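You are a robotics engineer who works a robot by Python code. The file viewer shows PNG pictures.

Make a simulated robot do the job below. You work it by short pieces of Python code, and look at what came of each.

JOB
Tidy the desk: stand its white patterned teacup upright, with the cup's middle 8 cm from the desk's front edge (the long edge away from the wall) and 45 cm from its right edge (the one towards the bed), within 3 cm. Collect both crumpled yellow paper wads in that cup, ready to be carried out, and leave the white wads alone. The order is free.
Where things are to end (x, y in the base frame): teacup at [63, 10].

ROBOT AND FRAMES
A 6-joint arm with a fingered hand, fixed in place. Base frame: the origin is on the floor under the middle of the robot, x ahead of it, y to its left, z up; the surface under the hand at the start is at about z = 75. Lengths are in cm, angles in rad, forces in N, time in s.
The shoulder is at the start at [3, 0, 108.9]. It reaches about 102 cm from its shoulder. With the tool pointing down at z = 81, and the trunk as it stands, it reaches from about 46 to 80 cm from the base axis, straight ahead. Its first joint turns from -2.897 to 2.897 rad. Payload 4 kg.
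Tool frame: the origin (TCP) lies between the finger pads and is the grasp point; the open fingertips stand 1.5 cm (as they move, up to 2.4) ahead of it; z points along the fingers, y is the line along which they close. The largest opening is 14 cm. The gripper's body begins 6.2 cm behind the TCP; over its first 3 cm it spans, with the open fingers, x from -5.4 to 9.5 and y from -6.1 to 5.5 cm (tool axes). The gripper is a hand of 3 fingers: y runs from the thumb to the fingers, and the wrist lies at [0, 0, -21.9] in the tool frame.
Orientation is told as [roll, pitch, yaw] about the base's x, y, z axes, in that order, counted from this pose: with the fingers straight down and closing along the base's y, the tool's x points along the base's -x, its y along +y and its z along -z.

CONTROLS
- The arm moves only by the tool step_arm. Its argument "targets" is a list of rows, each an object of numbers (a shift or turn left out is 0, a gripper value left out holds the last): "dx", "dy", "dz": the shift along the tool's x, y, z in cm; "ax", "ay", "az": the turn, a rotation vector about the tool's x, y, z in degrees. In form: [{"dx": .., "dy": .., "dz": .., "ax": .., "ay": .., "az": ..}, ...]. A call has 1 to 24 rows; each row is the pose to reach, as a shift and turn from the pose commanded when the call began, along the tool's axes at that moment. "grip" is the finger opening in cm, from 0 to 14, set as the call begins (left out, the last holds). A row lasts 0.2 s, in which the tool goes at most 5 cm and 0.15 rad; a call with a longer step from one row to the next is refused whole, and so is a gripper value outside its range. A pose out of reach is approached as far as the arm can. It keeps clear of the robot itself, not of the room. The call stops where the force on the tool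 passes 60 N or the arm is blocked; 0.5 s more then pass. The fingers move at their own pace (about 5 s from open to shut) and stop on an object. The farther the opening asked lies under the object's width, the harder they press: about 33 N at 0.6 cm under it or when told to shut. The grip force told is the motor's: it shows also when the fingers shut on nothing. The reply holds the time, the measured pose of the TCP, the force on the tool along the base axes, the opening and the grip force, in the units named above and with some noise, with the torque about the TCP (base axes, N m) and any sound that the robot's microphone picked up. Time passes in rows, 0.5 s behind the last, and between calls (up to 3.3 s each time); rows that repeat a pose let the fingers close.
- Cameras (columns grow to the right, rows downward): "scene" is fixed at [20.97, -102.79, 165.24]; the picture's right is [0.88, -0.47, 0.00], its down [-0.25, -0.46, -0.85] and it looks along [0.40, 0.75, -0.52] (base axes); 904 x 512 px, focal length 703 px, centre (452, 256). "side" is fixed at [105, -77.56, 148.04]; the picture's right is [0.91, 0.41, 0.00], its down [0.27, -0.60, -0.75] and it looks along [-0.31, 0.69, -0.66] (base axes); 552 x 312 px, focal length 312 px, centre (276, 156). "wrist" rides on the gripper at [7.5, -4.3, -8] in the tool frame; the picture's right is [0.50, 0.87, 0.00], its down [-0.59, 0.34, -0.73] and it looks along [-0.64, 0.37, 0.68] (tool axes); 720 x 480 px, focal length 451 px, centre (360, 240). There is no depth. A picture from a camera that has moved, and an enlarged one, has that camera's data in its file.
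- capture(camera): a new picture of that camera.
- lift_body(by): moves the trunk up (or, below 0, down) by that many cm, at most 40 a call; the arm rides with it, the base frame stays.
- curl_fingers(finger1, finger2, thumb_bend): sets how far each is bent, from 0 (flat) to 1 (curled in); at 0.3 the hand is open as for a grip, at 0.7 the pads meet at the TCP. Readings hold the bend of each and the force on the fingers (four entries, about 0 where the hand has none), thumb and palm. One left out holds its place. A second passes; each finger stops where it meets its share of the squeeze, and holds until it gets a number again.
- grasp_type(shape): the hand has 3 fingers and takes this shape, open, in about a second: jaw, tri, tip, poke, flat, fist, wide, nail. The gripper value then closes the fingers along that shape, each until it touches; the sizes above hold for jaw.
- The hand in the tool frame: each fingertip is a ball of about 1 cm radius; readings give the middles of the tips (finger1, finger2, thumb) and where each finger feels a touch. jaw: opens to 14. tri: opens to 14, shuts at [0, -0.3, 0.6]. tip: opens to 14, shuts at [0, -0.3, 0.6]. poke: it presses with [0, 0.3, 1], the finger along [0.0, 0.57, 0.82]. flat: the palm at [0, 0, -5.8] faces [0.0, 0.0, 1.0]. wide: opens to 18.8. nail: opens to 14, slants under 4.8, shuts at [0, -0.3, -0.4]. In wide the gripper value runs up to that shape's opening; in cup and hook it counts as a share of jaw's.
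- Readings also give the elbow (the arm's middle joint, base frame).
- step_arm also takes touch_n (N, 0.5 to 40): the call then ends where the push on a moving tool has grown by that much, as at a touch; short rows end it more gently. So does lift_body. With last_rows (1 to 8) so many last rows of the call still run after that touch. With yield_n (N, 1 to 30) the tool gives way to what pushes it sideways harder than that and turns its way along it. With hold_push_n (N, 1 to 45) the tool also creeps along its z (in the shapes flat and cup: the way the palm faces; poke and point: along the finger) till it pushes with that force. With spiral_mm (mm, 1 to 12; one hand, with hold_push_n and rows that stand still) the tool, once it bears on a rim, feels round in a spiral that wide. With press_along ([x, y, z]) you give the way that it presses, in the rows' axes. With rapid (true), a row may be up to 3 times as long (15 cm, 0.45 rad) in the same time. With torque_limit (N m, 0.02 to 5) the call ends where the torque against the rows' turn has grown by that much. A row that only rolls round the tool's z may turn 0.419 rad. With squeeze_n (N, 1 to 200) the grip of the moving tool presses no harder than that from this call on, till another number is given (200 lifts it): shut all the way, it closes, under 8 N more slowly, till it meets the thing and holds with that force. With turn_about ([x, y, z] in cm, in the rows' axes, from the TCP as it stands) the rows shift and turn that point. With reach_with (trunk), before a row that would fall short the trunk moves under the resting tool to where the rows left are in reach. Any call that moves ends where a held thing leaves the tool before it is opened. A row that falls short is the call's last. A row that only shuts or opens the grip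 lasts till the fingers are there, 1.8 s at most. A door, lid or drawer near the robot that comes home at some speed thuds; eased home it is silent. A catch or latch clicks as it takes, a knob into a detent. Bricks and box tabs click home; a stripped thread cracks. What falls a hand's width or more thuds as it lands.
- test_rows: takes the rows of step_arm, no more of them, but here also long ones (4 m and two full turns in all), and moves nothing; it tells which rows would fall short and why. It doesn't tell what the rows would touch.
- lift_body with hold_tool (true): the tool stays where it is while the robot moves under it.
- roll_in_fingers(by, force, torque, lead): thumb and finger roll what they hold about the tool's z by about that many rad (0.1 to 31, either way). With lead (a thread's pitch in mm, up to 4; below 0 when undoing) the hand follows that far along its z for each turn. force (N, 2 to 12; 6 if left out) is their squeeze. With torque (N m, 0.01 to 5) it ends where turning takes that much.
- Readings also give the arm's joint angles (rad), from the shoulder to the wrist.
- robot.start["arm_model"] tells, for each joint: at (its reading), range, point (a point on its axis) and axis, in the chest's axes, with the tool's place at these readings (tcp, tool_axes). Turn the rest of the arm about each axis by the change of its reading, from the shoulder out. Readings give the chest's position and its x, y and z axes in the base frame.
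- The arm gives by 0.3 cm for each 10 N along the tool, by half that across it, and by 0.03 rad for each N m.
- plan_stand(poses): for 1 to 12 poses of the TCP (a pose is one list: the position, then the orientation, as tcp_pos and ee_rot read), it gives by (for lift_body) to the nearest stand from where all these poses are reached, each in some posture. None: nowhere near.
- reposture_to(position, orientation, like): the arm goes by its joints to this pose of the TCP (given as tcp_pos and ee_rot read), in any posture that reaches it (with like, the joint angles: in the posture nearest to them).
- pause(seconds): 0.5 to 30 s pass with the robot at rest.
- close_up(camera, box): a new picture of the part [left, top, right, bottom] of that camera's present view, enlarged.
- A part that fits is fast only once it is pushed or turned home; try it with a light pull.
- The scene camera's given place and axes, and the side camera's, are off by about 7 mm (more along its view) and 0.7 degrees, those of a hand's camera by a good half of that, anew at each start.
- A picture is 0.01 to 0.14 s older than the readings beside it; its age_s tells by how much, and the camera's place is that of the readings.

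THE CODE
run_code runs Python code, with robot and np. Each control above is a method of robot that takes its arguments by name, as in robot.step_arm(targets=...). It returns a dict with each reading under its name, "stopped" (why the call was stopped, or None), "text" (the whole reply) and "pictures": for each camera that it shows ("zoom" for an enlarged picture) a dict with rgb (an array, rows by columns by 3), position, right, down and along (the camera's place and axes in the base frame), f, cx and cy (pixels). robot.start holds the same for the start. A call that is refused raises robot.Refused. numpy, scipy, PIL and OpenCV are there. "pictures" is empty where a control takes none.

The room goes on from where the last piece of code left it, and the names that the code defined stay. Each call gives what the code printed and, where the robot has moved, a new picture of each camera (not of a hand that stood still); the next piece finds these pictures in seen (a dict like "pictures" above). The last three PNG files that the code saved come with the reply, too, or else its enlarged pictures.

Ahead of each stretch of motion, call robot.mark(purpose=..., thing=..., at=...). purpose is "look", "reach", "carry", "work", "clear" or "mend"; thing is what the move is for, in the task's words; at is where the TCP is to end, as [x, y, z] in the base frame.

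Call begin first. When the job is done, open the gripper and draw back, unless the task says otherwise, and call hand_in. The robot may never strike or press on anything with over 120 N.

Request:
begin()

```text
The code runs in /workdir/runs/start0.
t: 0.0
tcp_pos: [56.34, -15.65, 112.61]
ee_rot: [0.0, 0.001, 0.0]
wrist_force: [-0.5, -0.5, -0.6]
moment: [0.03, -0.02, 0.01]
gripper_width: 13.99
grip_force: 0.0
shape: jaw
bend: [0.3, 0.3, 0.3]
finger forces: [0.0, 0.1, 0.1, 0.1, 0.0, 0.0]
fingertips: [[6.95, 4.0, 0.58], [-6.97, 4.06, 0.58], [0.01, -7.95, 0.67]]
joint angles: [0.286, 0.365, 0.0, 1.819, 0.0, 1.571, -1.855]
elbow: [15.38, -3.72, 143.19]
trunk travel left (down, up): [-8.8, 50.2]
chest position: [0.03, 0.04, 108.92]
chest axes: [[1.0, -0.0002, -0.0002], [0.0002, 1.0, 0.0], [0.0002, 0.0, 1.0]]
at 0 s; pictures: scene, wrist, side
```

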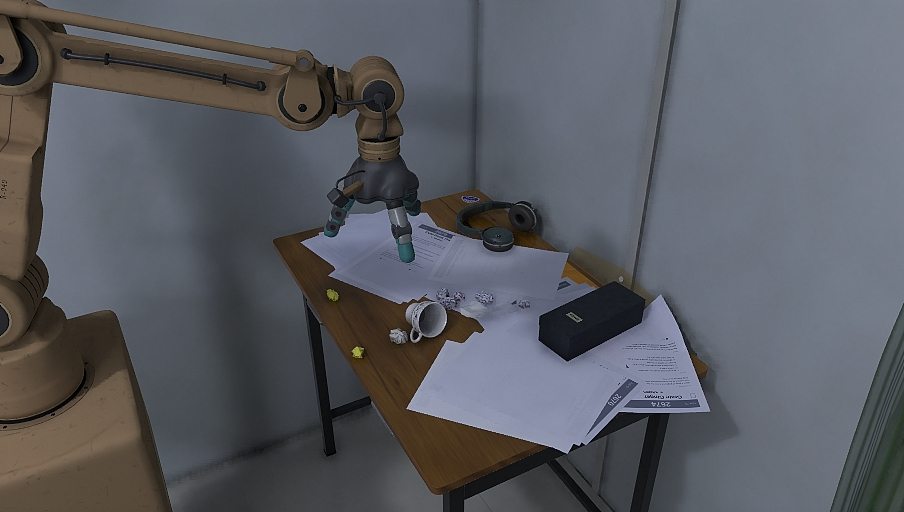

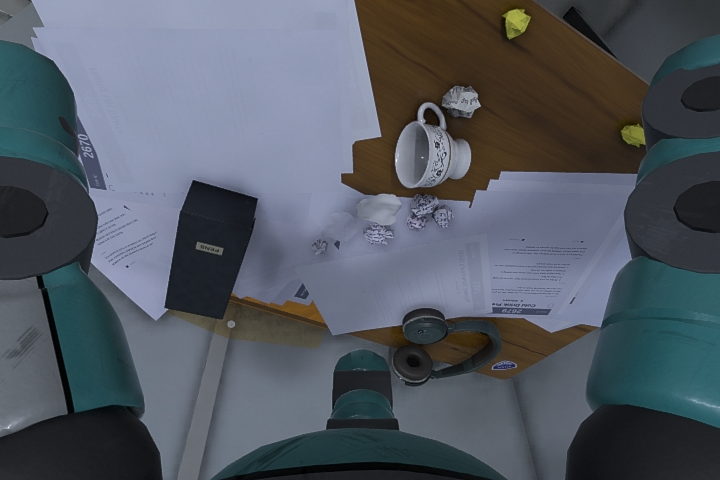

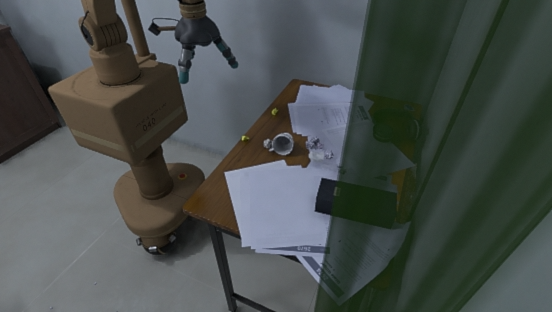

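```python
import json
from PIL import Image
s=robot.start
print(s.keys())
print(s['arm_model'])
for k,p in s['pictures'].items():
    print(k,{a:b for a,b in p.items() if a!='rgb'})
def save(p,name): Image.fromarray(np.asarray(p['rgb']).astype('uint8')).save(name)
z1=robot.close_up(camera='wrist',box=[370,70,510,210]); print(z1['text'])
z2=robot.close_up(camera='scene',box=[375,280,475,360])
z3=robot.close_up(camera='side',box=[235,100,335,175])
for i,z in enumerate([z1,z2,z3]):
    p=z['pictures']['zoom']; print(p['rgb'].shape,{a:b for a,b in p.items() if a!='rgb'}); save(p,f'z{i}.png')
```

```text
dict_keys(['stopped', 'text', 't', 'tcp_pos', 'ee_rot', 'wrist_force', 'moment', 'gripper_width', 'grip_force', 'shape', 'bend', 'finger forces', 'fingertips', 'joint angles', 'elbow', 'trunk travel left (down, up)', 'chest position', 'chest axes', 'pictures', 'arm_model'])
{'at': [0.28554, 0.36495, 0.0, 1.81811, 0.0, 1.5708, -1.85616], 'range': [[-2.86234, 2.86234], [-0.90757, 1.46608], [0.0, 0.0], [0.48869, 2.9147], [-2.86234, 2.86234], [-2.00713, 2.00713], [-3.00197, 3.00197]], 'point': [[2.98, 0.0, -16.54], [2.98, 0.0, 0.03], [6.71, -1.1, 10.23], [15.43, -3.66, 34.03], [46.69, -12.84, 25.81], [56.29, -15.65, 25.82], [56.29, -15.65, 19.31]], 'axis': [[0.0002, 0.0, -1.0], [0.0, 0.0, 0.0], [0.0, 0.0, 0.0], [0.0, 0.0, 0.0], [0.9595, -0.2817, 0.0002], [0.2817, 0.9595, 0.0], [0.0002, -0.0001, -1.0]], 'slides': [False, False, False, False, False, False, False], 'tcp': [56.29, -15.65, 3.91], 'tool_axes': [[-1.0, 0.0002, -0.0002], [0.0002, 1.0, -0.0001], [0.0002, -0.0001, -1.0]]}
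scene {'position': array([  20.97, -102.79,  165.24]), 'right': array([ 0.8815, -0.4721,  0.    ]), 'down': array([-0.2462, -0.4596, -0.8533]), 'along': array([ 0.4029,  0.7522, -0.5214]), 'f': 703.4, 'cx': 452.0, 'cy': 256.0, 'age_s': 0.054}
wrist {'position': array([ 48.99, -19.9 , 120.78]), 'right': array([-4.990e-01,  8.665e-01,  3.000e-04]), 'down': array([0.5876, 0.3381, 0.7352]), 'along': array([ 0.6369,  0.3671, -0.6778]), 'f': 451.3, 'cx': 360.0, 'cy': 240.0, 'age_s': 0.055}
side {'position': array([105.  , -77.56, 148.04]), 'right': array([0.9112, 0.412 , 0.    ]), 'down': array([ 0.2715, -0.6005, -0.7521]), 'along': array([-0.3098,  0.6853, -0.659 ]), 'f': 312.5, 'cx': 276.0, 'cy': 156.0, 'age_s': 0.026}
3.43 times; it has an f, cx and cy of its own
(480, 720, 3) {'position': array([ 48.99, -19.9 , 120.78]), 'right': array([-4.990e-01,  8.665e-01,  3.000e-04]), 'down': array([0.5876, 0.3381, 0.7352]), 'along': array([ 0.6369,  0.3671, -0.6778]), 'f': 1547.3, 'cx': 85.7, 'cy': 582.9, 'age_s': 0.055}
(512, 904, 3) {'position': array([  20.97, -102.79,  165.24]), 'right': array([ 0.8815, -0.4721,  0.    ]), 'down': array([-0.2462, -0.4596, -0.8533]), 'along': array([ 0.4029,  0.7522, -0.5214]), 'f': 4501.5, 'cx': 624.8, 'cy': -153.6, 'age_s': 0.054}
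(312, 552, 3) {'position': array([105.  , -77.56, 148.04]), 'right': array([0.9112, 0.412 , 0.    ]), 'down': array([ 0.2715, -0.6005, -0.7521]), 'along': array([-0.3098,  0.6853, -0.659 ]), 'f': 1300.2, 'cx': 238.6, 'cy': 233.0, 'age_s': 0.026}
at 0 s; pictures: z0.png, z1.png, z2.png
```

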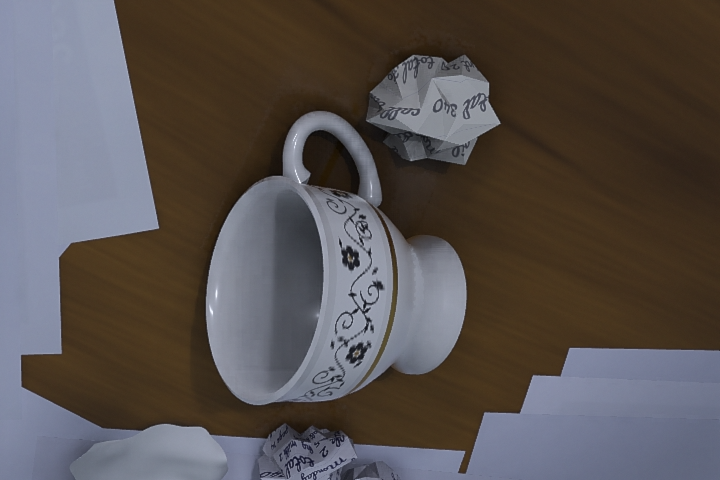

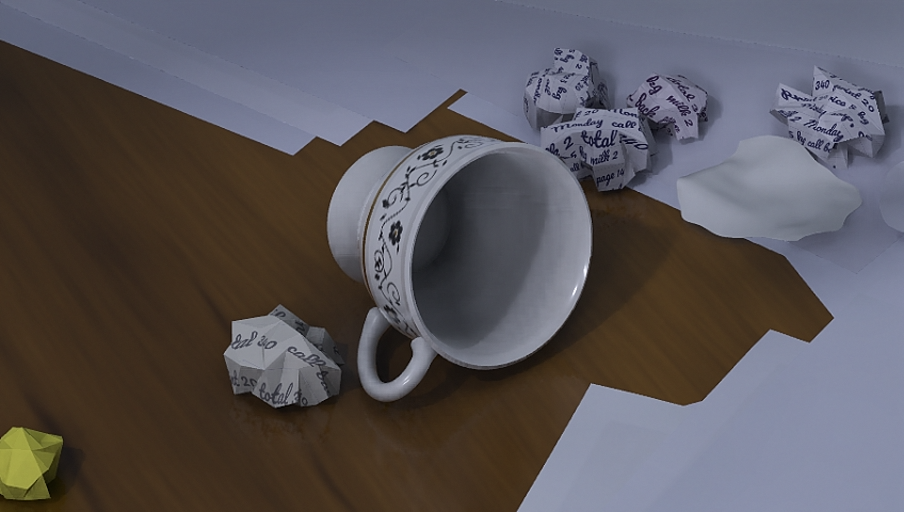

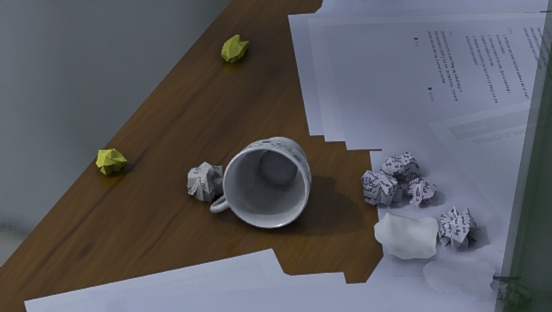

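```python
def ray(p,u,v):
    d=np.array(p['along'])+np.array(p['right'])*(u-p['cx'])/p['f']+np.array(p['down'])*(v-p['cy'])/p['f']
    return np.array(p['position'],float),d/np.linalg.norm(d)
def onz(p,u,v,z):
    o,d=ray(p,u,v); return o+d*(z-o[2])/d[2]
def tri(*obs):
    A=np.zeros((3,3));b=np.zeros(3);rs=[]
    for p,u,v in obs:
        o,d=ray(p,u,v);M=np.eye(3)-np.outer(d,d);A+=M;b+=M@o;rs.append((o,M))
    x=np.linalg.solve(A,b); return x.round(2),[round(float(np.linalg.norm(M@(x-o))),2) for o,M in rs]
def proj(p,X):
    X=np.asarray(X,float)-np.array(p['position']); z=X@np.array(p['along'])
    return np.stack([p['cx']+p['f']*(X@np.array(p['right']))/z,p['cy']+p['f']*(X@np.array(p['down']))/z],-1)
P0=s['pictures'];SC,WR,SD=P0['scene'],P0['wrist'],P0['side']
ZW,ZS,ZD=[z['pictures']['zoom'] for z in (z1,z2,z3)]
print('y1',tri((SC,358,352),(WR,516,23),(ZD,111,161)))
print('y2',tri((SC,333,295),(WR,634,135),(ZD,234,48)))
print('white',tri((ZS,283,358),(ZW,433,109),(ZD,206,181)))
print('paper corner',tri((ZS,591,384),(ZW,159,229),(ZD,273,249)))
print('paper corner2',tri((ZS,294,154),(ZW,569,348),(ZD,309,135)))
print('paper corner3',tri((ZS,833,317),(ZW,22,386)))
print('desk corner FL',tri((SC,273,239),(SD,294,79)))
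print('desk corner FR',tri((SC,435,494),(SD,183,209)))
for uv in [(273,240),(300,288),(350,366),(400,441),(432,492),(708,372),(476,190)]: print(uv,onz(SC,*uv,75).round(1))
for uv in [(533,0),(600,50),(645,82)]: print(uv,onz(WR,*uv,75).round(1))
for uv in [(206,24),(116,136),(0,270)]: print(uv,onz(ZD,*uv,75).round(1))
print(proj(SC,[63,10,75]),proj(WR,[63,10,75]),proj(ZD,[63,10,75]))
```

```text
y1 (array([56.49,  2.08, 75.94]), [0.51, 0.41, 0.3])
y2 (array([58.99, 23.27, 75.96]), [0.53, 0.45, 0.22])
white (array([65.62,  2.73, 76.21]), [0.48, 0.38, 0.3])
paper corner (array([74.17, -2.21, 75.46]), [0.5, 0.41, 0.37])
paper corner2 (array([71.02, 13.68, 75.51]), [0.5, 0.4, 0.36])
paper corner3 (array([82.03, -3.45, 76.54]), [0.3, 0.3])
desk corner FL (array([54.31, 56.66, 74.35]), [0.44, 0.44])
desk corner FR (array([ 54.6 , -34.18,  73.9 ]), [0.04, 0.04])
(273, 240) [54.1 55.9 75. ]
(300, 288) [53.4 31.4 75. ]
(350, 366) [53.6  0.4 75. ]
(400, 441) [ 54.  -22.2  75. ]
(432, 492) [ 54.  -34.5  75. ]
(708, 372) [114.1 -34.   75. ]
(476, 190) [114.2  56.5  75. ]
(533, 0) [54.7  2.4 75. ]
(600, 50) [54.7 11.9 75. ]
(645, 82) [54.7 19.1 75. ]
(206, 24) [53.9 27.2 75. ]
(116, 136) [54.6  6.2 75. ]
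(0, 270) [ 54.6 -13.9  75. ]
[375.4394435  326.02407236] [527.51194726 104.27940814] [215.03559893 135.88038478]
at 0 s; pictures: none, as the robot has not moved
```

```python
def cu(cam,box,name=None):
    p=robot.close_up(camera=cam,box=box)['pictures']['zoom']
    if name: save(p,name)
    return p
A1=cu('wrist',[330,0,690,240],'a1.png')
A2=cu('scene',[290,240,550,387],'a2.png')
A3=cu('side',[255,125,325,165],'a3.png')
for p in (A1,A2,A3): print(p['f'],p['cx'],p['cy'])
```

```text
902.6 60.0 480.0
2445.5 563.3 56.1
2437.9 166.8 241.8
at 0 s; pictures: a1.png, a2.png, a3.png
```

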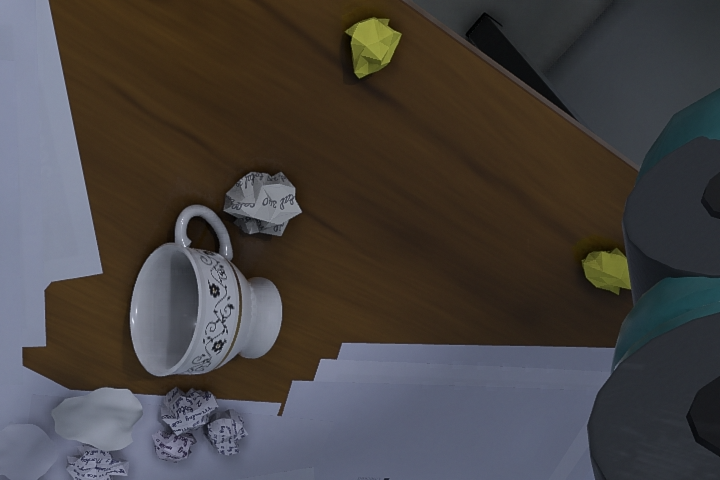

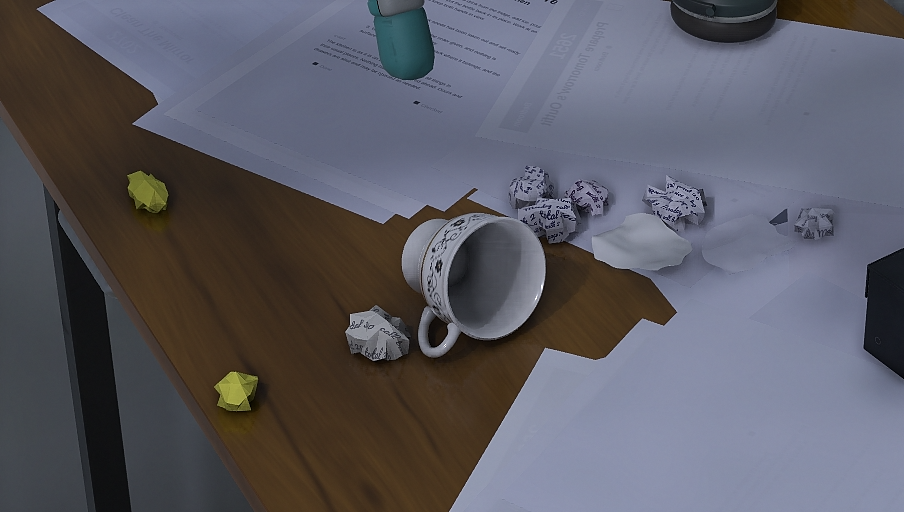

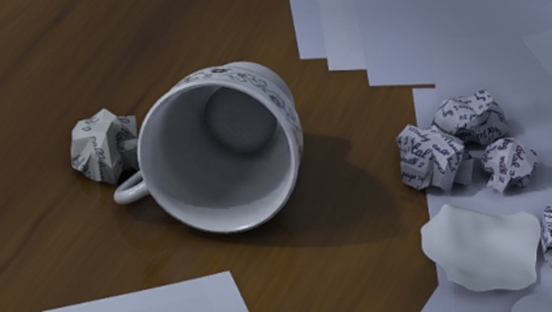

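```python
from scipy.spatial.transform import Rotation as Rot
R0=np.diag([-1.,1,-1])
def Rof(rpy): return Rot.from_euler('xyz',rpy).as_matrix()@R0
def rpyof(R): return Rot.from_matrix(R@R0.T).as_euler('xyz')
tips=np.array(s['tcp_pos'])+np.array(s['fingertips'])@Rof(s['ee_rot']).T
B1=cu('scene',[290,150,490,275]);B2=cu('side',[130,0,270,95]);B3=cu('wrist',[120,150,570,450])
import cv2
def draw(p,pts,name,col=(255,0,0),r=3):
    im=np.ascontiguousarray(p['rgb']).astype('uint8').copy()
    for q in np.atleast_2d(proj(p,pts)):
        if np.all(np.abs(q)<5000): cv2.circle(im,(int(round(q[0])),int(round(q[1]))),r,col,-1)
    Image.fromarray(im).save(name)
draw(B1,tips,'b1.png');draw(B2,tips,'b2.png');save(B3,'b3.png')
print(tips,proj(B1,tips),proj(B2,tips))
```

```text
[[ 49.38942348 -11.65       112.03695029]
 [ 63.30941652 -11.59       112.02303029]
 [ 56.32933001 -23.6        111.94001033]] [[225.37286408 340.97432137]
 [560.35463275 258.16924199]
 [529.73970619 444.96585116]] [[245.29336166 183.34084939]
 [390.06089928 213.2836986 ]
 [226.26919416 262.3803329 ]]
at 0 s; pictures: b1.png, b2.png, b3.png
```

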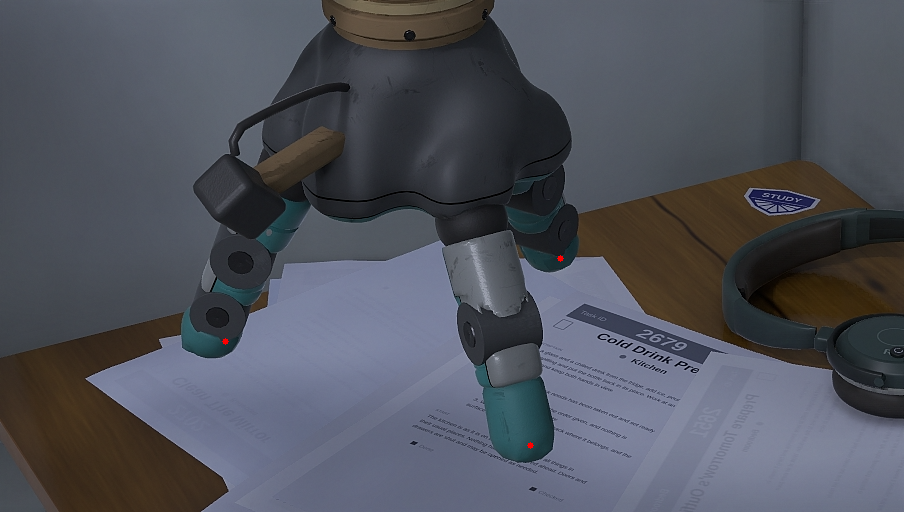

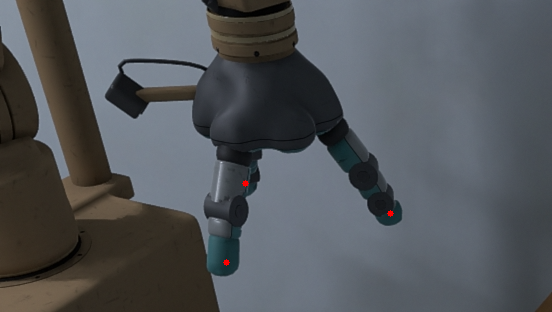

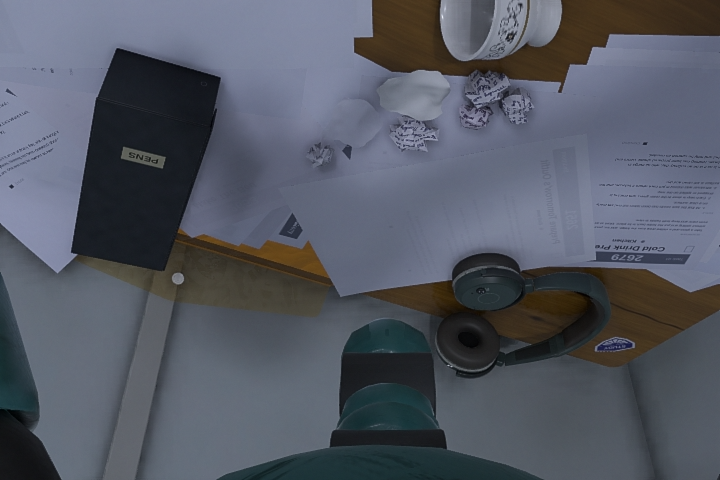

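```python
from scipy.optimize import least_squares
def corr(p,c):
    R=Rot.from_rotvec(c[3:]).as_matrix(); q=dict(p)
    q['position']=np.array(p['position'])+c[:3]
    for k in('right','down','along'): q[k]=R@np.array(p[k])
    return q
S_,W_,D_=0,1,2
pts=[ # obs list, constraints (axis,value,sigma)
([(S_,ZS,591,384),(W_,ZW,159,229),(D_,A3,229,271)],'z'),
([(S_,ZS,294,154),(W_,ZW,569,348),(D_,A3,300,59)],'z'),
([(S_,ZS,340,145),(W_,ZW,533,375),(D_,A3,329,71)],'z'),
([(S_,ZS,406,132),(W_,ZW,484,412),(D_,A3,369,85)],'z'),
([(S_,ZS,833,317),(W_,ZW,22,386),(D_,ZD,366,283)],'z'),
([(S_,ZS,772,329),(W_,ZW,62,354),(D_,ZD,344,272)],'z'),
([(S_,ZS,460,89),(W_,ZW,459,473),(D_,A3,436,88)],None),
([(S_,SC,407,408),(D_,ZD,24,300)],'z'),
([(S_,A2,132,124),(D_,ZD,288,15)],'z'),
([(S_,B1,782,201),(W_,B3,615,345)],'z'),
([(S_,SC,569,253),(W_,B3,341,296)],None),
([(S_,SC,574,317),(W_,B3,143,158),(D_,SD,336,192)],None),
([(S_,SC,661,295),(W_,B3,58,273)],None),
([(S_,SC,621,279),(W_,B3,178,279)],None),
]
pts.pop(6)
known=[(S_,B1,211,331,tips[0]),(S_,B1,551,246,tips[1]),(S_,B1,523,434,tips[2]),(D_,B2,223,260,tips[2]),(D_,B2,388,212,tips[1])]
X0=np.array([tri(*[(p,u,v) for c,p,u,v in o])[0] for o,_ in pts])
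def rres(p,u,v,X):
    z=(X-p['position'])@p['along']; return (proj(p,X)-[u,v])*z/p['f']
def res(x):
    C=x[:18].reshape(3,6);zt=x[18];X=x[19:].reshape(-1,3);r=[]
    for i,k in enumerate([1,.55,1]): r+=list(C[i,:3]/(.6*k))+list(C[i,3:]/(np.radians(.6)*k))
    r.append((zt-75)/.4)
    for (o,con),Xi in zip(pts,X):
        for c,p,u,v in o: r+=list(rres(corr(p,C[c]),u,v,Xi)/(0.08 if p['f']>1200 else 0.25))
        if con: r.append((Xi[2]-zt-.08)/.08)
    for c,p,u,v,Xi in known: r+=list(rres(corr(p,C[c]),u,v,Xi)/.2)
    return np.array(r)
sol=least_squares(res,np.r_[np.zeros(18),75,X0.ravel()],loss='soft_l1')
C=sol.x[:18].reshape(3,6);print(C.round(4),sol.x[18],sol.cost);print(sol.x[19:].reshape(-1,3).round(2));print(res(sol.x).round(1))
cS=lambda p:corr(p,C[0]);cW=lambda p:corr(p,C[1]);cD=lambda p:corr(p,C[2])
print('y1',tri((cS(A2),237,391),(cW(A1),373,46),(cD(ZD),111,161)))
print('y2',tri((cS(A2),148,191),(cW(A1),609,270),(cD(ZD),234,48)))
print('white',tri((cS(ZS),283,358),(cW(ZW),433,109),(cD(ZD),206,181)))
zt=sol.x[18]
for uv in [(273,240),(432,492),(708,372),(476,190)]: print(uv,onz(cS(SC),*uv,zt).round(1))
for uv in [(0,97),(120,287),(262,510)]: print(uv,onz(cS(A2),*uv,zt).round(1))
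for uv in [(402,0),(636,168)]: print(uv,onz(cW(A1),*uv,zt).round(1))
```

```text
[[-0.0827  0.0532 -0.2587 -0.0023 -0.0013 -0.004 ]
 [-0.2051 -0.0198 -0.2902  0.0007  0.0038 -0.0007]
 [ 0.2021  0.1403 -0.1452  0.0018 -0.0024  0.0026]] 74.9599933603726 4.155567513164687
[[ 74.26  -2.2   75.04]
 [ 71.18  13.8   75.03]
 [ 72.83  13.53  75.02]
 [ 75.12  13.11  75.08]
 [ 82.88  -2.91  75.05]
 [ 80.8   -2.4   75.03]
 [ 58.63 -16.19  75.04]
 [ 61.16  32.33  75.02]
 [110.07  50.77  75.04]
 [116.44  13.24  75.44]
 [ 96.02 -15.13  81.6 ]
 [116.72 -17.42  81.68]
 [115.94  -6.09  79.29]]
[-0.1  0.1 -0.4 -0.2 -0.1 -0.4 -0.6 -0.1 -0.9  0.1  0.7 -0.1  0.3  0.2
 -0.2  0.2 -0.2  0.2 -0.1  0.1 -0.2  0.  -0.5  0.2 -0.   0.1 -0.2  0.2
 -0.3 -0.   0.1 -0.3 -0.1  0.1  0.2 -0.1 -0.  -0.  -0.6 -0.2 -0.3  0.1
  0.1 -0.1  0.3  0.4  0.5  0.5  0.2  0.7  0.4 -0.5  0.2  0.1 -0.2 -0.4
 -0.1  0.1 -0.2  0.3 -0.1 -0.1  0.   0.   0.   0.   0.1 -0.4 -0.2  0.1
 -0.2 -0.   0.1 -0.1  0.2 -0.  -0.1  0.2  0.   0.2 -0.   0.2 -0.3 -0.5
  0.5 -0.7  0.1 -0.3 -0.  -0.3  0.  -0.1 -0.  -0.1  0.5 -0.  -0.3  0.4
 -0.7  0.1  0.2  0.2  0.   0. ]
y1 (array([56.57,  2.12, 75.52]), [0.03, 0.04, 0.01])
y2 (array([59.05, 23.26, 75.68]), [0.04, 0.08, 0.05])
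white (array([65.74,  2.79, 75.78]), [0.02, 0.05, 0.03])
(273, 240) [54.5 54.7 75. ]
(432, 492) [ 54.1 -35.   75. ]
(708, 372) [114.1 -34.7  75. ]
(476, 190) [114.4  55.2  75. ]
(0, 97) [54.4 39.9 75. ]
(120, 287) [54.3 15.4 75. ]
(262, 510) [54.2 -7.3 75. ]
(402, 0) [54.4  2.1 75. ]
(636, 168) [54.3 19.4 75. ]
at 0 s; pictures: none, as the robot has not moved
```

```python
def res(x):
    C=x[:18].reshape(3,6);zt=x[18];X=x[19:].reshape(-1,3);r=[]
    for i,k in enumerate([1,.55,1]): r+=list(C[i,:3]/(.6*k))+list(C[i,3:]/(np.radians(.6)*k))
    r.append((zt-75.5)/.5)
    for (o,con),Xi in zip(pts,X):
        for c,p,u,v in o: r+=list(rres(corr(p,C[c]),u,v,Xi)/(0.08 if p['f']>1200 else 0.25))
        if con: r.append((Xi[2]-zt)/.2)
    for c,p,u,v,Xi in known: r+=list(rres(corr(p,C[c]),u,v,Xi)/.2)
    return np.array(r)
sol=least_squares(res,np.r_[np.zeros(18),75,X0.ravel()],loss='soft_l1')
C=sol.x[:18].reshape(3,6);print(C.round(4),sol.x[18],sol.cost);print(sol.x[19:].reshape(-1,3).round(2))
print('y1',tri((cS(A2),237,391),(cW(A1),373,46),(cD(ZD),111,161)))
print('y2',tri((cS(A2),148,191),(cW(A1),609,270),(cD(ZD),234,48)))
print('white',tri((cS(ZS),283,358),(cW(ZW),433,109),(cD(ZD),206,181)))
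print('w2',tri((cS(ZS),597,146),(cW(A1),188,410),(cD(A3),433,158)))
print('w3',tri((cS(ZS),565,90),(cW(A1),226,432),(cD(A3),472,118)))
print('tissue',tri((cS(ZS),770,190),(cW(A1),98,418),(cD(A3),480,247)))
rim=[(cW(ZW),[(206,305),(215,250),(240,200),(280,176),(312,200),(328,250),(331,290),(322,345),(295,387),(255,404),(222,378),(210,340)]),
(cS(ZS),[(404,265),(415,215),(450,168),(510,142),(560,160),(587,200),(593,240),(580,298),(545,345),(490,369),(440,354),(412,310)]),
(cD(A3),[(137,150),(150,108),(180,86),(220,80),(260,92),(290,125),(299,160),(285,203),(255,226),(220,233),(180,222),(150,192)])]
def axis_of(az,el): return np.array([np.cos(el)*np.cos(az),np.cos(el)*np.sin(az),np.sin(el)])
def cres(x,obs):
    c=x[:3];a=axis_of(x[3],x[4]);r=[]
    for p,l in obs:
        for u,v in l:
            o,d=ray(p,u,v);X=o+d*((c-o)@a)/(d@a);r.append(np.linalg.norm(X-c)-x[5])
    return r
f=least_squares(cres,[73,1,79,-1.3,.2,4],args=(rim,));print(f.x,np.degrees(f.x[3:5]),np.round(f.fun,2))
rc=f.x[:3];ca=axis_of(*f.x[3:5]);rr=f.x[5]
foot=[(cW(ZW),[(425,235),(450,247),(464,275),(466,305),(458,338),(440,364),(415,375)]),(cS(ZS),[(400,146),(370,152),(342,176),(328,210),(330,245),(345,273)]),(cD(A3),[(240,62),(265,68),(285,85)])]
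g=least_squares(lambda x:cres(np.r_[rc-ca*x[0],f.x[3:5],x[1]],foot),[7,2.5]);print(g.x,np.round(g.fun,2),rc-ca*g.x[0])
print('low rim',rc[2]-rr*np.cos(f.x[4]),'low foot',(rc-ca*g.x[0])[2]-g.x[1]*np.cos(f.x[4]))
print('handle tip',tri((cW(ZW),320,120),(cS(ZS),380,392),(cD(A3),119,197)))
```

```text
[[-0.0942  0.0899 -0.2858 -0.0025 -0.0022 -0.0039]
 [-0.2069 -0.0636 -0.2647  0.0004  0.003  -0.0007]
 [ 0.1472  0.2124 -0.1777  0.0018 -0.0023  0.0027]] 75.14489636127828 4.156844155314365
[[ 74.26  -2.28  75.15]
 [ 71.18  13.7   75.13]
 [ 72.83  13.44  75.1 ]
 [ 75.11  12.98  75.21]
 [ 82.86  -2.99  75.16]
 [ 80.79  -2.47  75.12]
 [ 58.66 -16.25  75.15]
 [ 61.16  32.24  75.08]
 [110.04  50.67  75.14]
 [116.38  13.14  75.57]
 [ 95.99 -15.19  81.71]
 [116.67 -17.47  81.8 ]
 [115.89  -6.16  79.42]]
y1 (array([56.59,  2.04, 75.6 ]), [0.03, 0.04, 0.01])
y2 (array([59.06, 23.16, 75.76]), [0.04, 0.09, 0.05])
white (array([65.74,  2.71, 75.87]), [0.02, 0.05, 0.03])
w2 (array([80.1 ,  8.1 , 75.99]), [0.08, 0.06, 0.03])
w3 (array([80.72, 11.78, 75.84]), [0.03, 0.1, 0.07])
tissue (array([84.08,  3.4 , 75.69]), [0.08, 0.06, 0.04])
[72.43857219  0.51574762 79.0551972  -1.38614629  0.32749025  3.66614693] [-79.42033239  18.76380911] [ 0.04 -0.07 -0.09  0.02 -0.02 -0.06  0.03  0.14  0.01  0.01  0.05 -0.02
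 -0.02 -0.01 -0.07 -0.03 -0.    0.04  0.03  0.01  0.    0.02  0.02 -0.07
  0.07  0.07 -0.04 -0.08  0.   -0.01 -0.01 -0.03 -0.05  0.    0.06  0.04]
[6.41787233 2.37941464] [-0.08 -0.1  -0.04  0.01  0.04  0.06  0.1   0.06  0.05  0.05  0.02 -0.06
 -0.07  0.05 -0.03 -0.07] [71.32286015  6.48922511 76.99077509]
low rim 75.58389632758195 low foot 74.73782008450709
handle tip (array([67.85, -0.17, 75.68]), [0.04, 0.05, 0.07])
at 0 s; pictures: none, as the robot has not moved
```

```python
lat=np.cross([0,0,1],ca);lat/=np.linalg.norm(lat);up=np.cross(ca,lat);print(ca,lat,up)
prof=[(0,3.67),(0.5,3.55),(1.5,3.5),(2.5,3.35),(3.2,3.1),(4.0,2.6),(4.8,1.95),(5.4,2.0),(6.4,2.38)]
def circ(c,a,r,n=60):
    l=np.cross([0.01,0.3,1],a);l/=np.linalg.norm(l);u=np.cross(a,l);t=np.linspace(0,2*np.pi,n)
    return c+r*(np.outer(np.cos(t),l)+np.outer(np.sin(t),u))
ZW2=cu('wrist',[385,95,485,195])
M=np.vstack([circ(rc-ca*d,ca,r,90) for d,r in prof])
draw(cW(ZW2),M,'m1.png',r=1);draw(cS(ZS),M,'m2.png',r=1);save(ZW2,'m3.png')
# handle plane fit
hw=[(297,180),(292,150),(300,128),(322,119),(347,132),(365,162),(372,197)]
hs=[(425,352),(412,378),(392,393),(371,385),(365,355),(372,325),(383,315)]
for ang in (28,31,34,37,40):
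    h=-lat*np.cos(np.radians(ang))-up*np.sin(np.radians(ang));n=np.cross(h,ca)
    print(ang)
    for p,l in((cW(ZW),hw),(cS(ZS),hs)):
        out=[]
        for u,v in l:
            o,d=ray(p,u,v);X=o+d*((rc-o)@n)/(d@n);out.append((round(-(X-rc)@ca,2),round((X-rc)@h,2)))
        print('  ',np.array(out).tolist())
```

```text
[ 0.17384454 -0.93075667  0.32166768] [ 0.98300057  0.18360253 -0.        ] [-0.059059    0.31619951  0.94685263]
28
   [[0.42, 3.64], [0.01, 4.54], [0.15, 5.24], [0.91, 5.59], [1.96, 5.3], [2.89, 4.44], [3.46, 3.37]]
   [[-0.12, 4.0], [-0.45, 4.97], [-0.09, 5.68], [1.1, 5.67], [2.43, 4.79], [3.2, 3.73], [3.06, 3.28]]
31
   [[0.54, 3.63], [0.17, 4.53], [0.34, 5.23], [1.11, 5.59], [2.15, 5.29], [3.06, 4.43], [3.59, 3.35]]
   [[0.18, 3.91], [-0.07, 4.87], [0.33, 5.57], [1.53, 5.56], [2.8, 4.69], [3.48, 3.66], [3.31, 3.21]]
34
   [[0.67, 3.62], [0.32, 4.53], [0.52, 5.23], [1.31, 5.59], [2.35, 5.3], [3.23, 4.43], [3.72, 3.35]]
   [[0.47, 3.85], [0.28, 4.79], [0.74, 5.48], [1.95, 5.47], [3.15, 4.61], [3.76, 3.59], [3.56, 3.15]]
37
   [[0.8, 3.63], [0.48, 4.54], [0.7, 5.25], [1.51, 5.62], [2.55, 5.32], [3.4, 4.44], [3.85, 3.35]]
   [[0.75, 3.79], [0.63, 4.73], [1.14, 5.4], [2.35, 5.4], [3.5, 4.55], [4.03, 3.54], [3.79, 3.11]]
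40
   [[0.92, 3.65], [0.64, 4.57], [0.88, 5.29], [1.71, 5.66], [2.74, 5.35], [3.57, 4.47], [3.98, 3.37]]
   [[1.02, 3.75], [0.97, 4.67], [1.53, 5.35], [2.75, 5.34], [3.83, 4.5], [4.29, 3.5], [4.02, 3.07]]
at 0 s; pictures: m1.png, m2.png, m3.png
```

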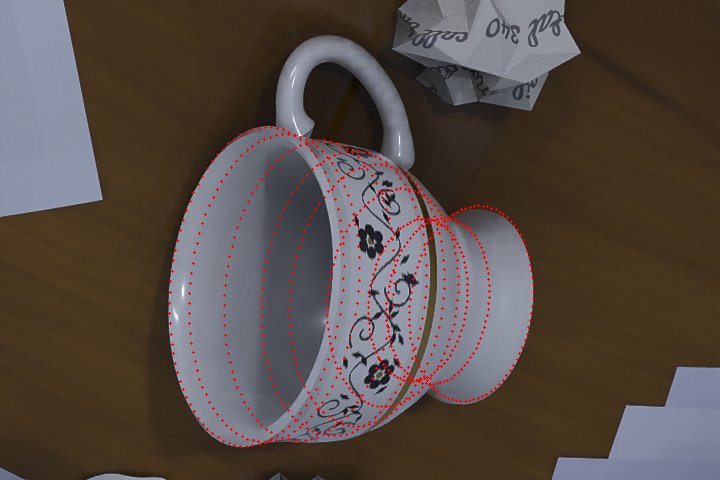

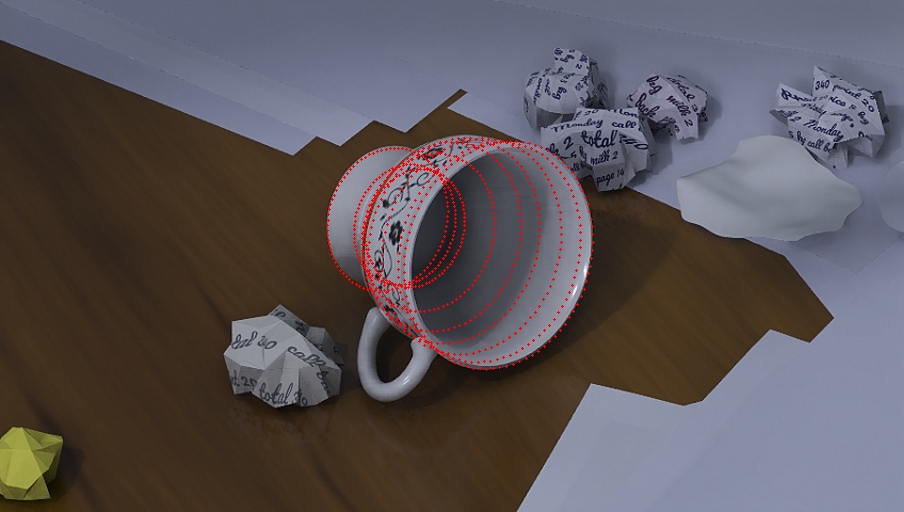

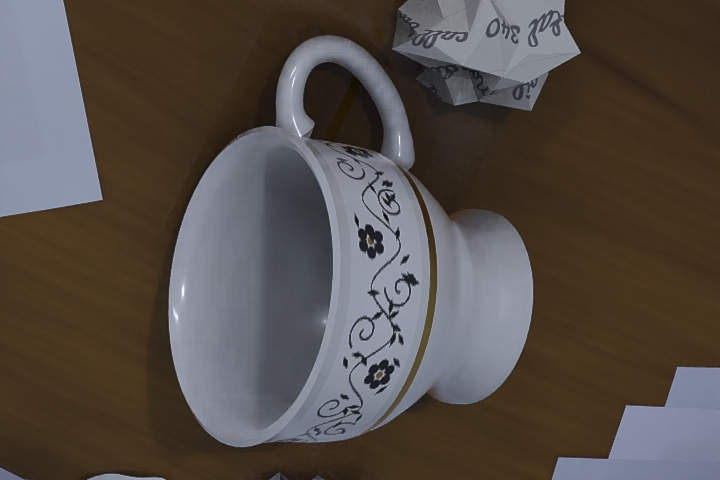

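```python
F1=cu('scene',[310,170,440,275],'f1.png');F2=cu('side',[160,25,250,90],'f2.png')
tcp0=np.array(s['tcp_pos'])
def infinger(p,u,v,az,off):
    r=np.array([np.cos(az),np.sin(az),0]);n=np.array([-r[1],r[0],0]);o,d=ray(p,u,v)
    if n@(o-tcp0)<0:n=-n
    X=o+d*((tcp0+n*off-o)@n)/(d@n);return round((X-tcp0)@r,2),round(tcp0[2]-X[2],2)
for uv in [(240,262),(217,317)]: print(infinger(cS(B1),*uv,np.radians(150),1.3))
print(infinger(cS(B1),211,331,np.radians(150),0))
for uv in [(364,173),(381,202)]: print(infinger(cD(B2),*uv,np.radians(30),1.3))
for uv in [(332,133),(388,212)]: print(infinger(cD(B2),*uv,np.radians(30),0))
for uv in [(712,205),(708,92)]: print(infinger(cW(WR),*uv,np.radians(150),1.3))
print(infinger(cW(WR),12,210,np.radians(-90),1.3))
```

```text
(np.float64(6.51), np.float64(-3.05))
(np.float64(7.54), np.float64(-0.75))
(np.float64(8.11), np.float64(0.58))
(np.float64(6.57), np.float64(-3.24))
(np.float64(7.64), np.float64(-0.88))
(np.float64(4.41), np.float64(-5.87))
(np.float64(8.05), np.float64(0.56))
(np.float64(6.51), np.float64(-3.25))
(np.float64(7.48), np.float64(-1.02))
(np.float64(6.38), np.float64(-3.25))
at 0 s; pictures: f1.png, f2.png
```

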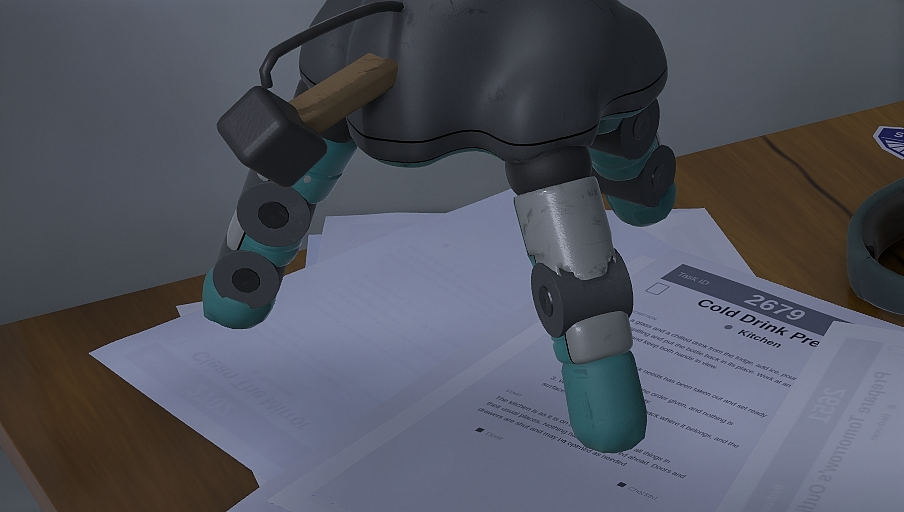

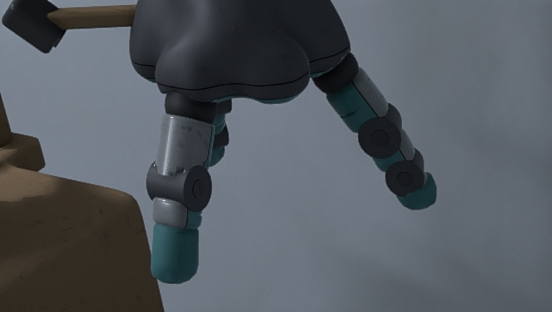

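```python
from scipy.spatial.transform import Slerp
from scipy.interpolate import CubicSpline
last=dict(s)
def pose(r=None):
    r=r or last; return np.array(r['tcp_pos'],float),Rof(r['ee_rot'])
def rows_of(path,p0=None,Rr=None):
    if p0 is None:p0,Rr=pose()
    out=[]
    for p,R in path:
        d=Rr.T@(p-p0);a=np.degrees(Rot.from_matrix(Rr.T@R).as_rotvec())
        out.append(dict(zip(('dx','dy','dz','ax','ay','az'),[round(float(x),3) for x in np.r_[d,a]])))
    return out
def ease(n): 
    t=np.arange(1,n+1)/n; return t*t*(3-2*t)
def slerp(Ra,Rb,t): return Ra@Rot.from_rotvec(Rot.from_matrix(Ra.T@Rb).as_rotvec()*t).as_matrix()
def bez(P,t):
    P=[np.array(p,float) for p in P]
    while len(P)>1:P=[a*(1-t)+b*t for a,b in zip(P[:-1],P[1:])]
    return P[0]
def show(r):
    for k in('stopped','t','tcp_pos','ee_rot','wrist_force','moment','gripper_width','grip_force','bend','finger forces','fingertips','joint angles'): print(k,r.get(k))
def go(path,**kw):
    global last
    last=robot.step_arm(targets=rows_of(path),**kw);print(last['text']);return last
def grasp_pose(rc,ca,th=10,a1=8,a2=22,d=2.0,R=4.5):
    lat=np.cross([0,0,1],ca);lat/=np.linalg.norm(lat);up=np.cross(ca,lat)
    th,a1,a2=np.radians([th,a1,a2])
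    zt_=-ca*np.cos(th)-up*np.sin(th);u2=up*np.cos(th)-ca*np.sin(th);ro=(a2-a1)/2
    r1=u2*np.cos(ro)+lat*np.sin(ro)
    x=r1*np.cos(np.pi/6)-np.cross(zt_,r1)*.5;Rg=np.c_[x,np.cross(zt_,x),zt_]
    Pt=rc-ca*d+R*(-lat*np.cos(a1)-up*np.sin(a1));P2=rc-ca*d+R*(lat*np.cos(a2)-up*np.sin(a2))
    rs=np.linalg.norm(Pt-P2)/np.sqrt(3)
    return (Pt+P2)/2-1.35*zt_+r1*rs/2,Rg,rs
pg,Rg,rs=grasp_pose(rc,ca);print(pg,rpyof(Rg),rs,Rg)
def tipsat(p,R,rad,z=1.25): return p+np.array([[rad*.866,rad*.5,z],[-rad*.866,rad*.5,z],[0,-rad,z]])@R.T
print(tipsat(pg,Rg,6.0),tipsat(pg,Rg,5.0),pg+Rg@[0,0,-21.9])
p0,Rr=pose();pre=pg-Rg[:,2]*6.5
path=[(bez([p0,pre-Rg[:,2]*5+[0,0,4],pre],t),slerp(Rr,Rg,t)) for t in ease(16)]
print(robot.test_rows(targets=rows_of(path+[(pg,Rg)]))['text'])
Rup=Rot.from_rotvec(np.cross(ca,[0,0,1])/np.linalg.norm(np.cross(ca,[0,0,1]))*np.arccos(ca[2])).as_matrix()
pp=np.array([62.8,10,74.8+6.4])+Rup@(pg-rc);print(pp,rpyof(Rup@Rg))
print(robot.test_rows(targets=rows_of([(pre,Rg),(pg,Rg),(pg+[0,0,6],Rg),(pp+[0,0,5],Rup@Rg),(pp,Rup@Rg)]))['text'])
for p,R in path[-8:]: print(tipsat(p,R,6).round(1).tolist())
```

```text
[72.31748189  2.05673638 80.15041618] [ 0.61860288  0.9389265  -0.66329954] 5.0190978224268505 [[-0.46541511  0.87033587 -0.16094796]
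 [ 0.36367792  0.35383063  0.86170892]
 [ 0.8069245   0.34251913 -0.48120006]]
[[72.30900766  6.08503487 84.7692532 ]
 [77.14560146  2.30569394 76.38369379]
 [66.8942817   1.01088875 77.49380133]] [[72.27688921  5.59317448 83.89919702]
 [76.30738404  2.44372371 76.91123084]
 [67.76461757  1.36471938 77.83632046]] [ 75.8422422  -16.81468891  90.68869746]
would fall short: row 12, 13, 14, 15, 16, 17 (row 12: joint 2, 5 at its end (1 is at the shoulder); short by 0.9 cm and 0.052 rad; the last pose is in reach with the trunk moved by -5.0 cm; with reach_with the robot looks for a place from which the rows are in reach)
fingertips at the last pose, as now bent (base frame): [[72.5, 6.5, 87.1], [79.0, 1.4, 75.8], [65.3, -0.3, 77.3]]
[62.67993842 11.53548104 80.0969601 ] [-0.06878774 -0.16053261 -0.97918517]
would fall short: row 1, 2, 3 (row 1: joint 2, 5 at its end (1 is at the shoulder); short by 3.2 cm and 0.122 rad; another posture of the arm reaches the last pose; with reach_with the robot looks for a place from which the rows are in reach)
fingertips at the last pose, as now bent (base frame): [[62.2, 19.3, 78.3], [69.9, 7.9, 80.5], [56.0, 7.0, 80.2]]
[[68.2, -2.8, 93.8], [76.4, -6.6, 88.7], [67.2, -11.4, 88.1]]
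[[69.9, -1.8, 92.1], [77.4, -5.8, 86.2], [67.8, -9.8, 85.9]]
[[71.2, -1.0, 90.7], [78.0, -5.1, 84.1], [68.2, -8.4, 84.0]]
[[72.1, -0.4, 89.7], [78.3, -4.5, 82.4], [68.3, -7.1, 82.7]]
[[72.7, -0.0, 88.9], [78.4, -4.0, 81.1], [68.2, -6.1, 81.7]]
[[73.1, 0.3, 88.3], [78.3, -3.6, 80.2], [68.1, -5.3, 81.1]]
[[73.3, 0.4, 88.0], [78.2, -3.4, 79.7], [68.0, -4.8, 80.7]]
[[73.4, 0.5, 87.9], [78.2, -3.3, 79.5], [67.9, -4.6, 80.6]]
at 0 s; pictures: scene, wrist, side
```

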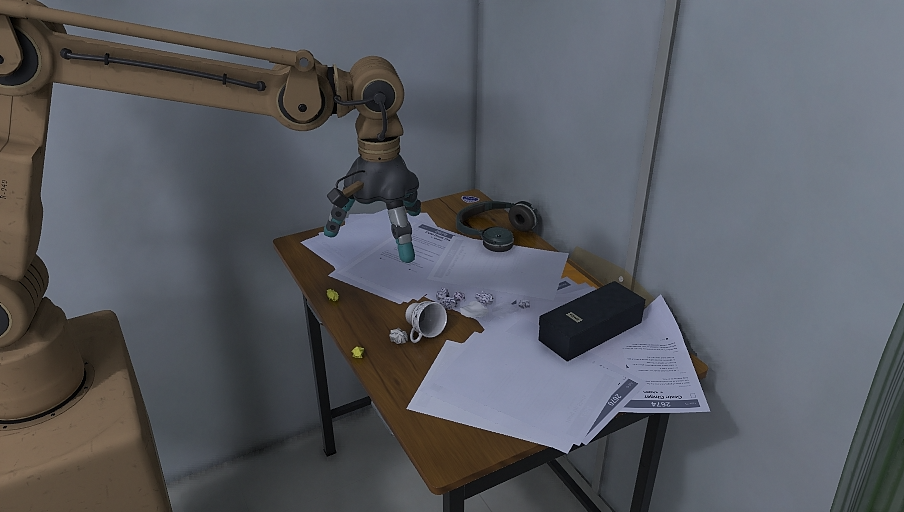

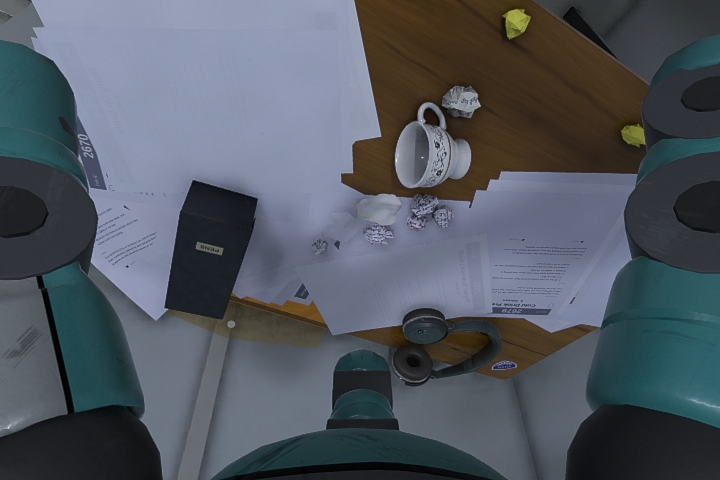

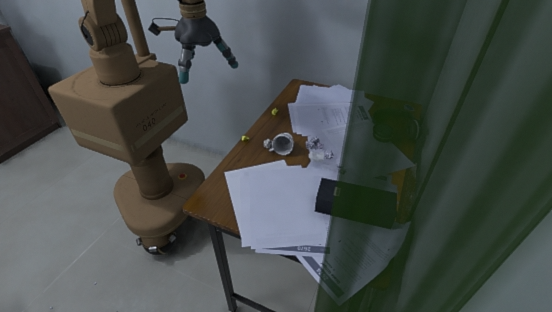

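```python
am=s['arm_model'];q0=np.array(am['at']);PT=np.array(am['point']);AX=np.array(am['axis'],float);AX[1]=AX[5];AX[3]=AX[5]
def fk(q,h,all=False):
    R=np.eye(3);t=np.zeros(3);js=[]
    for i in range(7):
        js.append(R@PT[i]+t+[0,0,h])
        if i==2: continue
        Ri=Rot.from_rotvec(AX[i]*(q[i]-q0[i])).as_matrix();t=t+R@(PT[i]-Ri@PT[i]);R=R@Ri
    out=(R@np.array(am['tcp'])+t+[0,0,h],R@R0)
    return out+(np.array(js),) if all else out
def ik(p,R,h,q):
    idx=[0,1,3,4,5,6]
    def f(x):
        qq=np.zeros(7);qq[idx]=x;pp_,RR=fk(qq,h);return np.r_[pp_-p,30*Rot.from_matrix(RR.T@R).as_rotvec()]
    r=least_squares(f,np.array(q)[idx]);qq=np.zeros(7);qq[idx]=r.x;return qq,r.cost
for th in (10,15):
  pg,Rg,rs=grasp_pose(rc,ca,th=th);pre=pg-Rg[:,2]*5.5
  for dz in (0,-7.5):
    print(th,dz);q=q0;ps=p0+[0,0,dz]
    path=[(bez([ps,pre-Rg[:,2]*3+[0,0,4],pre],t),slerp(Rr,Rg,t)) for t in ease(16)]
    pp=np.array([62.8,10,74.8+6.4])+Rup@(pg-rc)
    for i,(p,R) in enumerate(path+[(pg,Rg),(pg+[0,0,5],Rg),(pp+[0,0,5],Rup@Rg),(pp,Rup@Rg),(np.array([56.6,2,77]),Rof([0,0,-.7])),(np.array([59,23,77]),Rof([0,0,-.7]))]):
        q,c=ik(p,R,108.8+dz,q)
        if i>=15 or i%5==4:print('  ',i,q.round(2),round(c,3))
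print(robot.plan_stand(poses=[list(pre)+list(rpyof(Rg)),list(pg)+list(rpyof(Rg)),list(pp)+list(rpyof(Rup@Rg)),[56.6,2,77,0,0,-.7],[59,23,77,0,0,-.7]])['text'])
```

```text
10 0
   4 [ 0.25  0.72  0.    1.57  0.17  1.65 -1.61] 0.0
   9 [ 0.25  1.32  0.    1.    0.62  1.87 -1.13] 0.0
   14 [ 0.28  1.56  0.    0.79  0.95  1.88 -0.81] 0.0
   15 [ 0.28  1.57  0.    0.79  0.96  1.88 -0.8 ] 0.0
   16 [ 0.23  1.52  0.    0.96  0.96  1.77 -0.86] 0.0
   17 [ 0.23  1.4   0.    1.05  0.96  1.78 -0.84] 0.0
   18 [-0.25  0.83  0.    1.83 -0.19  1.12 -0.25] 0.0
   19 [-0.25  0.92  0.    1.81 -0.2   1.04 -0.23] 0.0
   20 [-0.04  0.84  0.    2.06 -0.    0.85 -0.83] 0.0
   21 [-0.39  0.96  0.    1.81 -0.    0.98 -0.48] 0.0
10 -7.5
   4 [ 0.25  0.7   0.    1.53  0.18  1.71 -1.6 ] 0.0
   9 [ 0.25  1.23  0.    1.01  0.64  1.93 -1.08] 0.0
   14 [ 0.28  1.4   0.    0.92  0.96  1.9  -0.78] 0.0
   15 [ 0.28  1.4   0.    0.93  0.97  1.9  -0.77] 0.0
   16 [ 0.23  1.35  0.    1.08  0.97  1.79 -0.83] 0.0
   17 [ 0.23  1.27  0.    1.12  0.98  1.82 -0.79] 0.0
   18 [-0.25  0.71  0.    1.82 -0.18  1.24 -0.27] 0.0
   19 [-0.25  0.79  0.    1.83 -0.19  1.16 -0.25] 0.0
   20 [-0.04  0.68  0.    2.09 -0.    0.98 -0.83] 0.0
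   21 [-0.39  0.82  0.    1.84 -0.    1.09 -0.48] 0.0
15 0
   4 [ 0.24  0.7   0.    1.59  0.16  1.64 -1.6 ] 0.0
   9 [ 0.24  1.26  0.    1.07  0.57  1.81 -1.14] 0.0
   14 [ 0.27  1.47  0.    0.91  0.87  1.82 -0.85] 0.0
   15 [ 0.27  1.48  0.    0.92  0.88  1.81 -0.84] 0.0
   16 [ 0.21  1.46  0.    1.03  0.89  1.71 -0.88] 0.0
   17 [ 0.21  1.35  0.    1.11  0.89  1.73 -0.85] 0.0
   18 [-0.28  0.84  0.    1.82 -0.29  1.13 -0.17] 0.0
   19 [-0.28  0.93  0.    1.8  -0.3   1.06 -0.15] 0.0
   20 [-0.04  0.84  0.    2.06 -0.    0.85 -0.83] 0.0
   21 [-0.39  0.96  0.    1.81 -0.    0.98 -0.48] 0.0
15 -7.5
   4 [ 0.24  0.68  0.    1.55  0.16  1.7  -1.59] 0.0
   9 [ 0.24  1.17  0.    1.07  0.59  1.88 -1.09] 0.0
   14 [ 0.27  1.33  0.    1.    0.88  1.85 -0.8 ] 0.0
   15 [ 0.27  1.33  0.    1.01  0.89  1.85 -0.79] 0.0
   16 [ 0.21  1.31  0.    1.13  0.89  1.74 -0.84] 0.0
   17 [ 0.21  1.22  0.    1.16  0.9   1.78 -0.79] 0.0
   18 [-0.28  0.72  0.    1.82 -0.27  1.25 -0.21] 0.0
   19 [-0.28  0.8   0.    1.82 -0.28  1.17 -0.18] 0.0
   20 [-0.04  0.68  0.    2.09 -0.    0.98 -0.83] 0.0
   21 [-0.39  0.82  0.    1.84 -0.    1.09 -0.48] 0.0
by: None
at 0 s; pictures: scene, wrist, side
```

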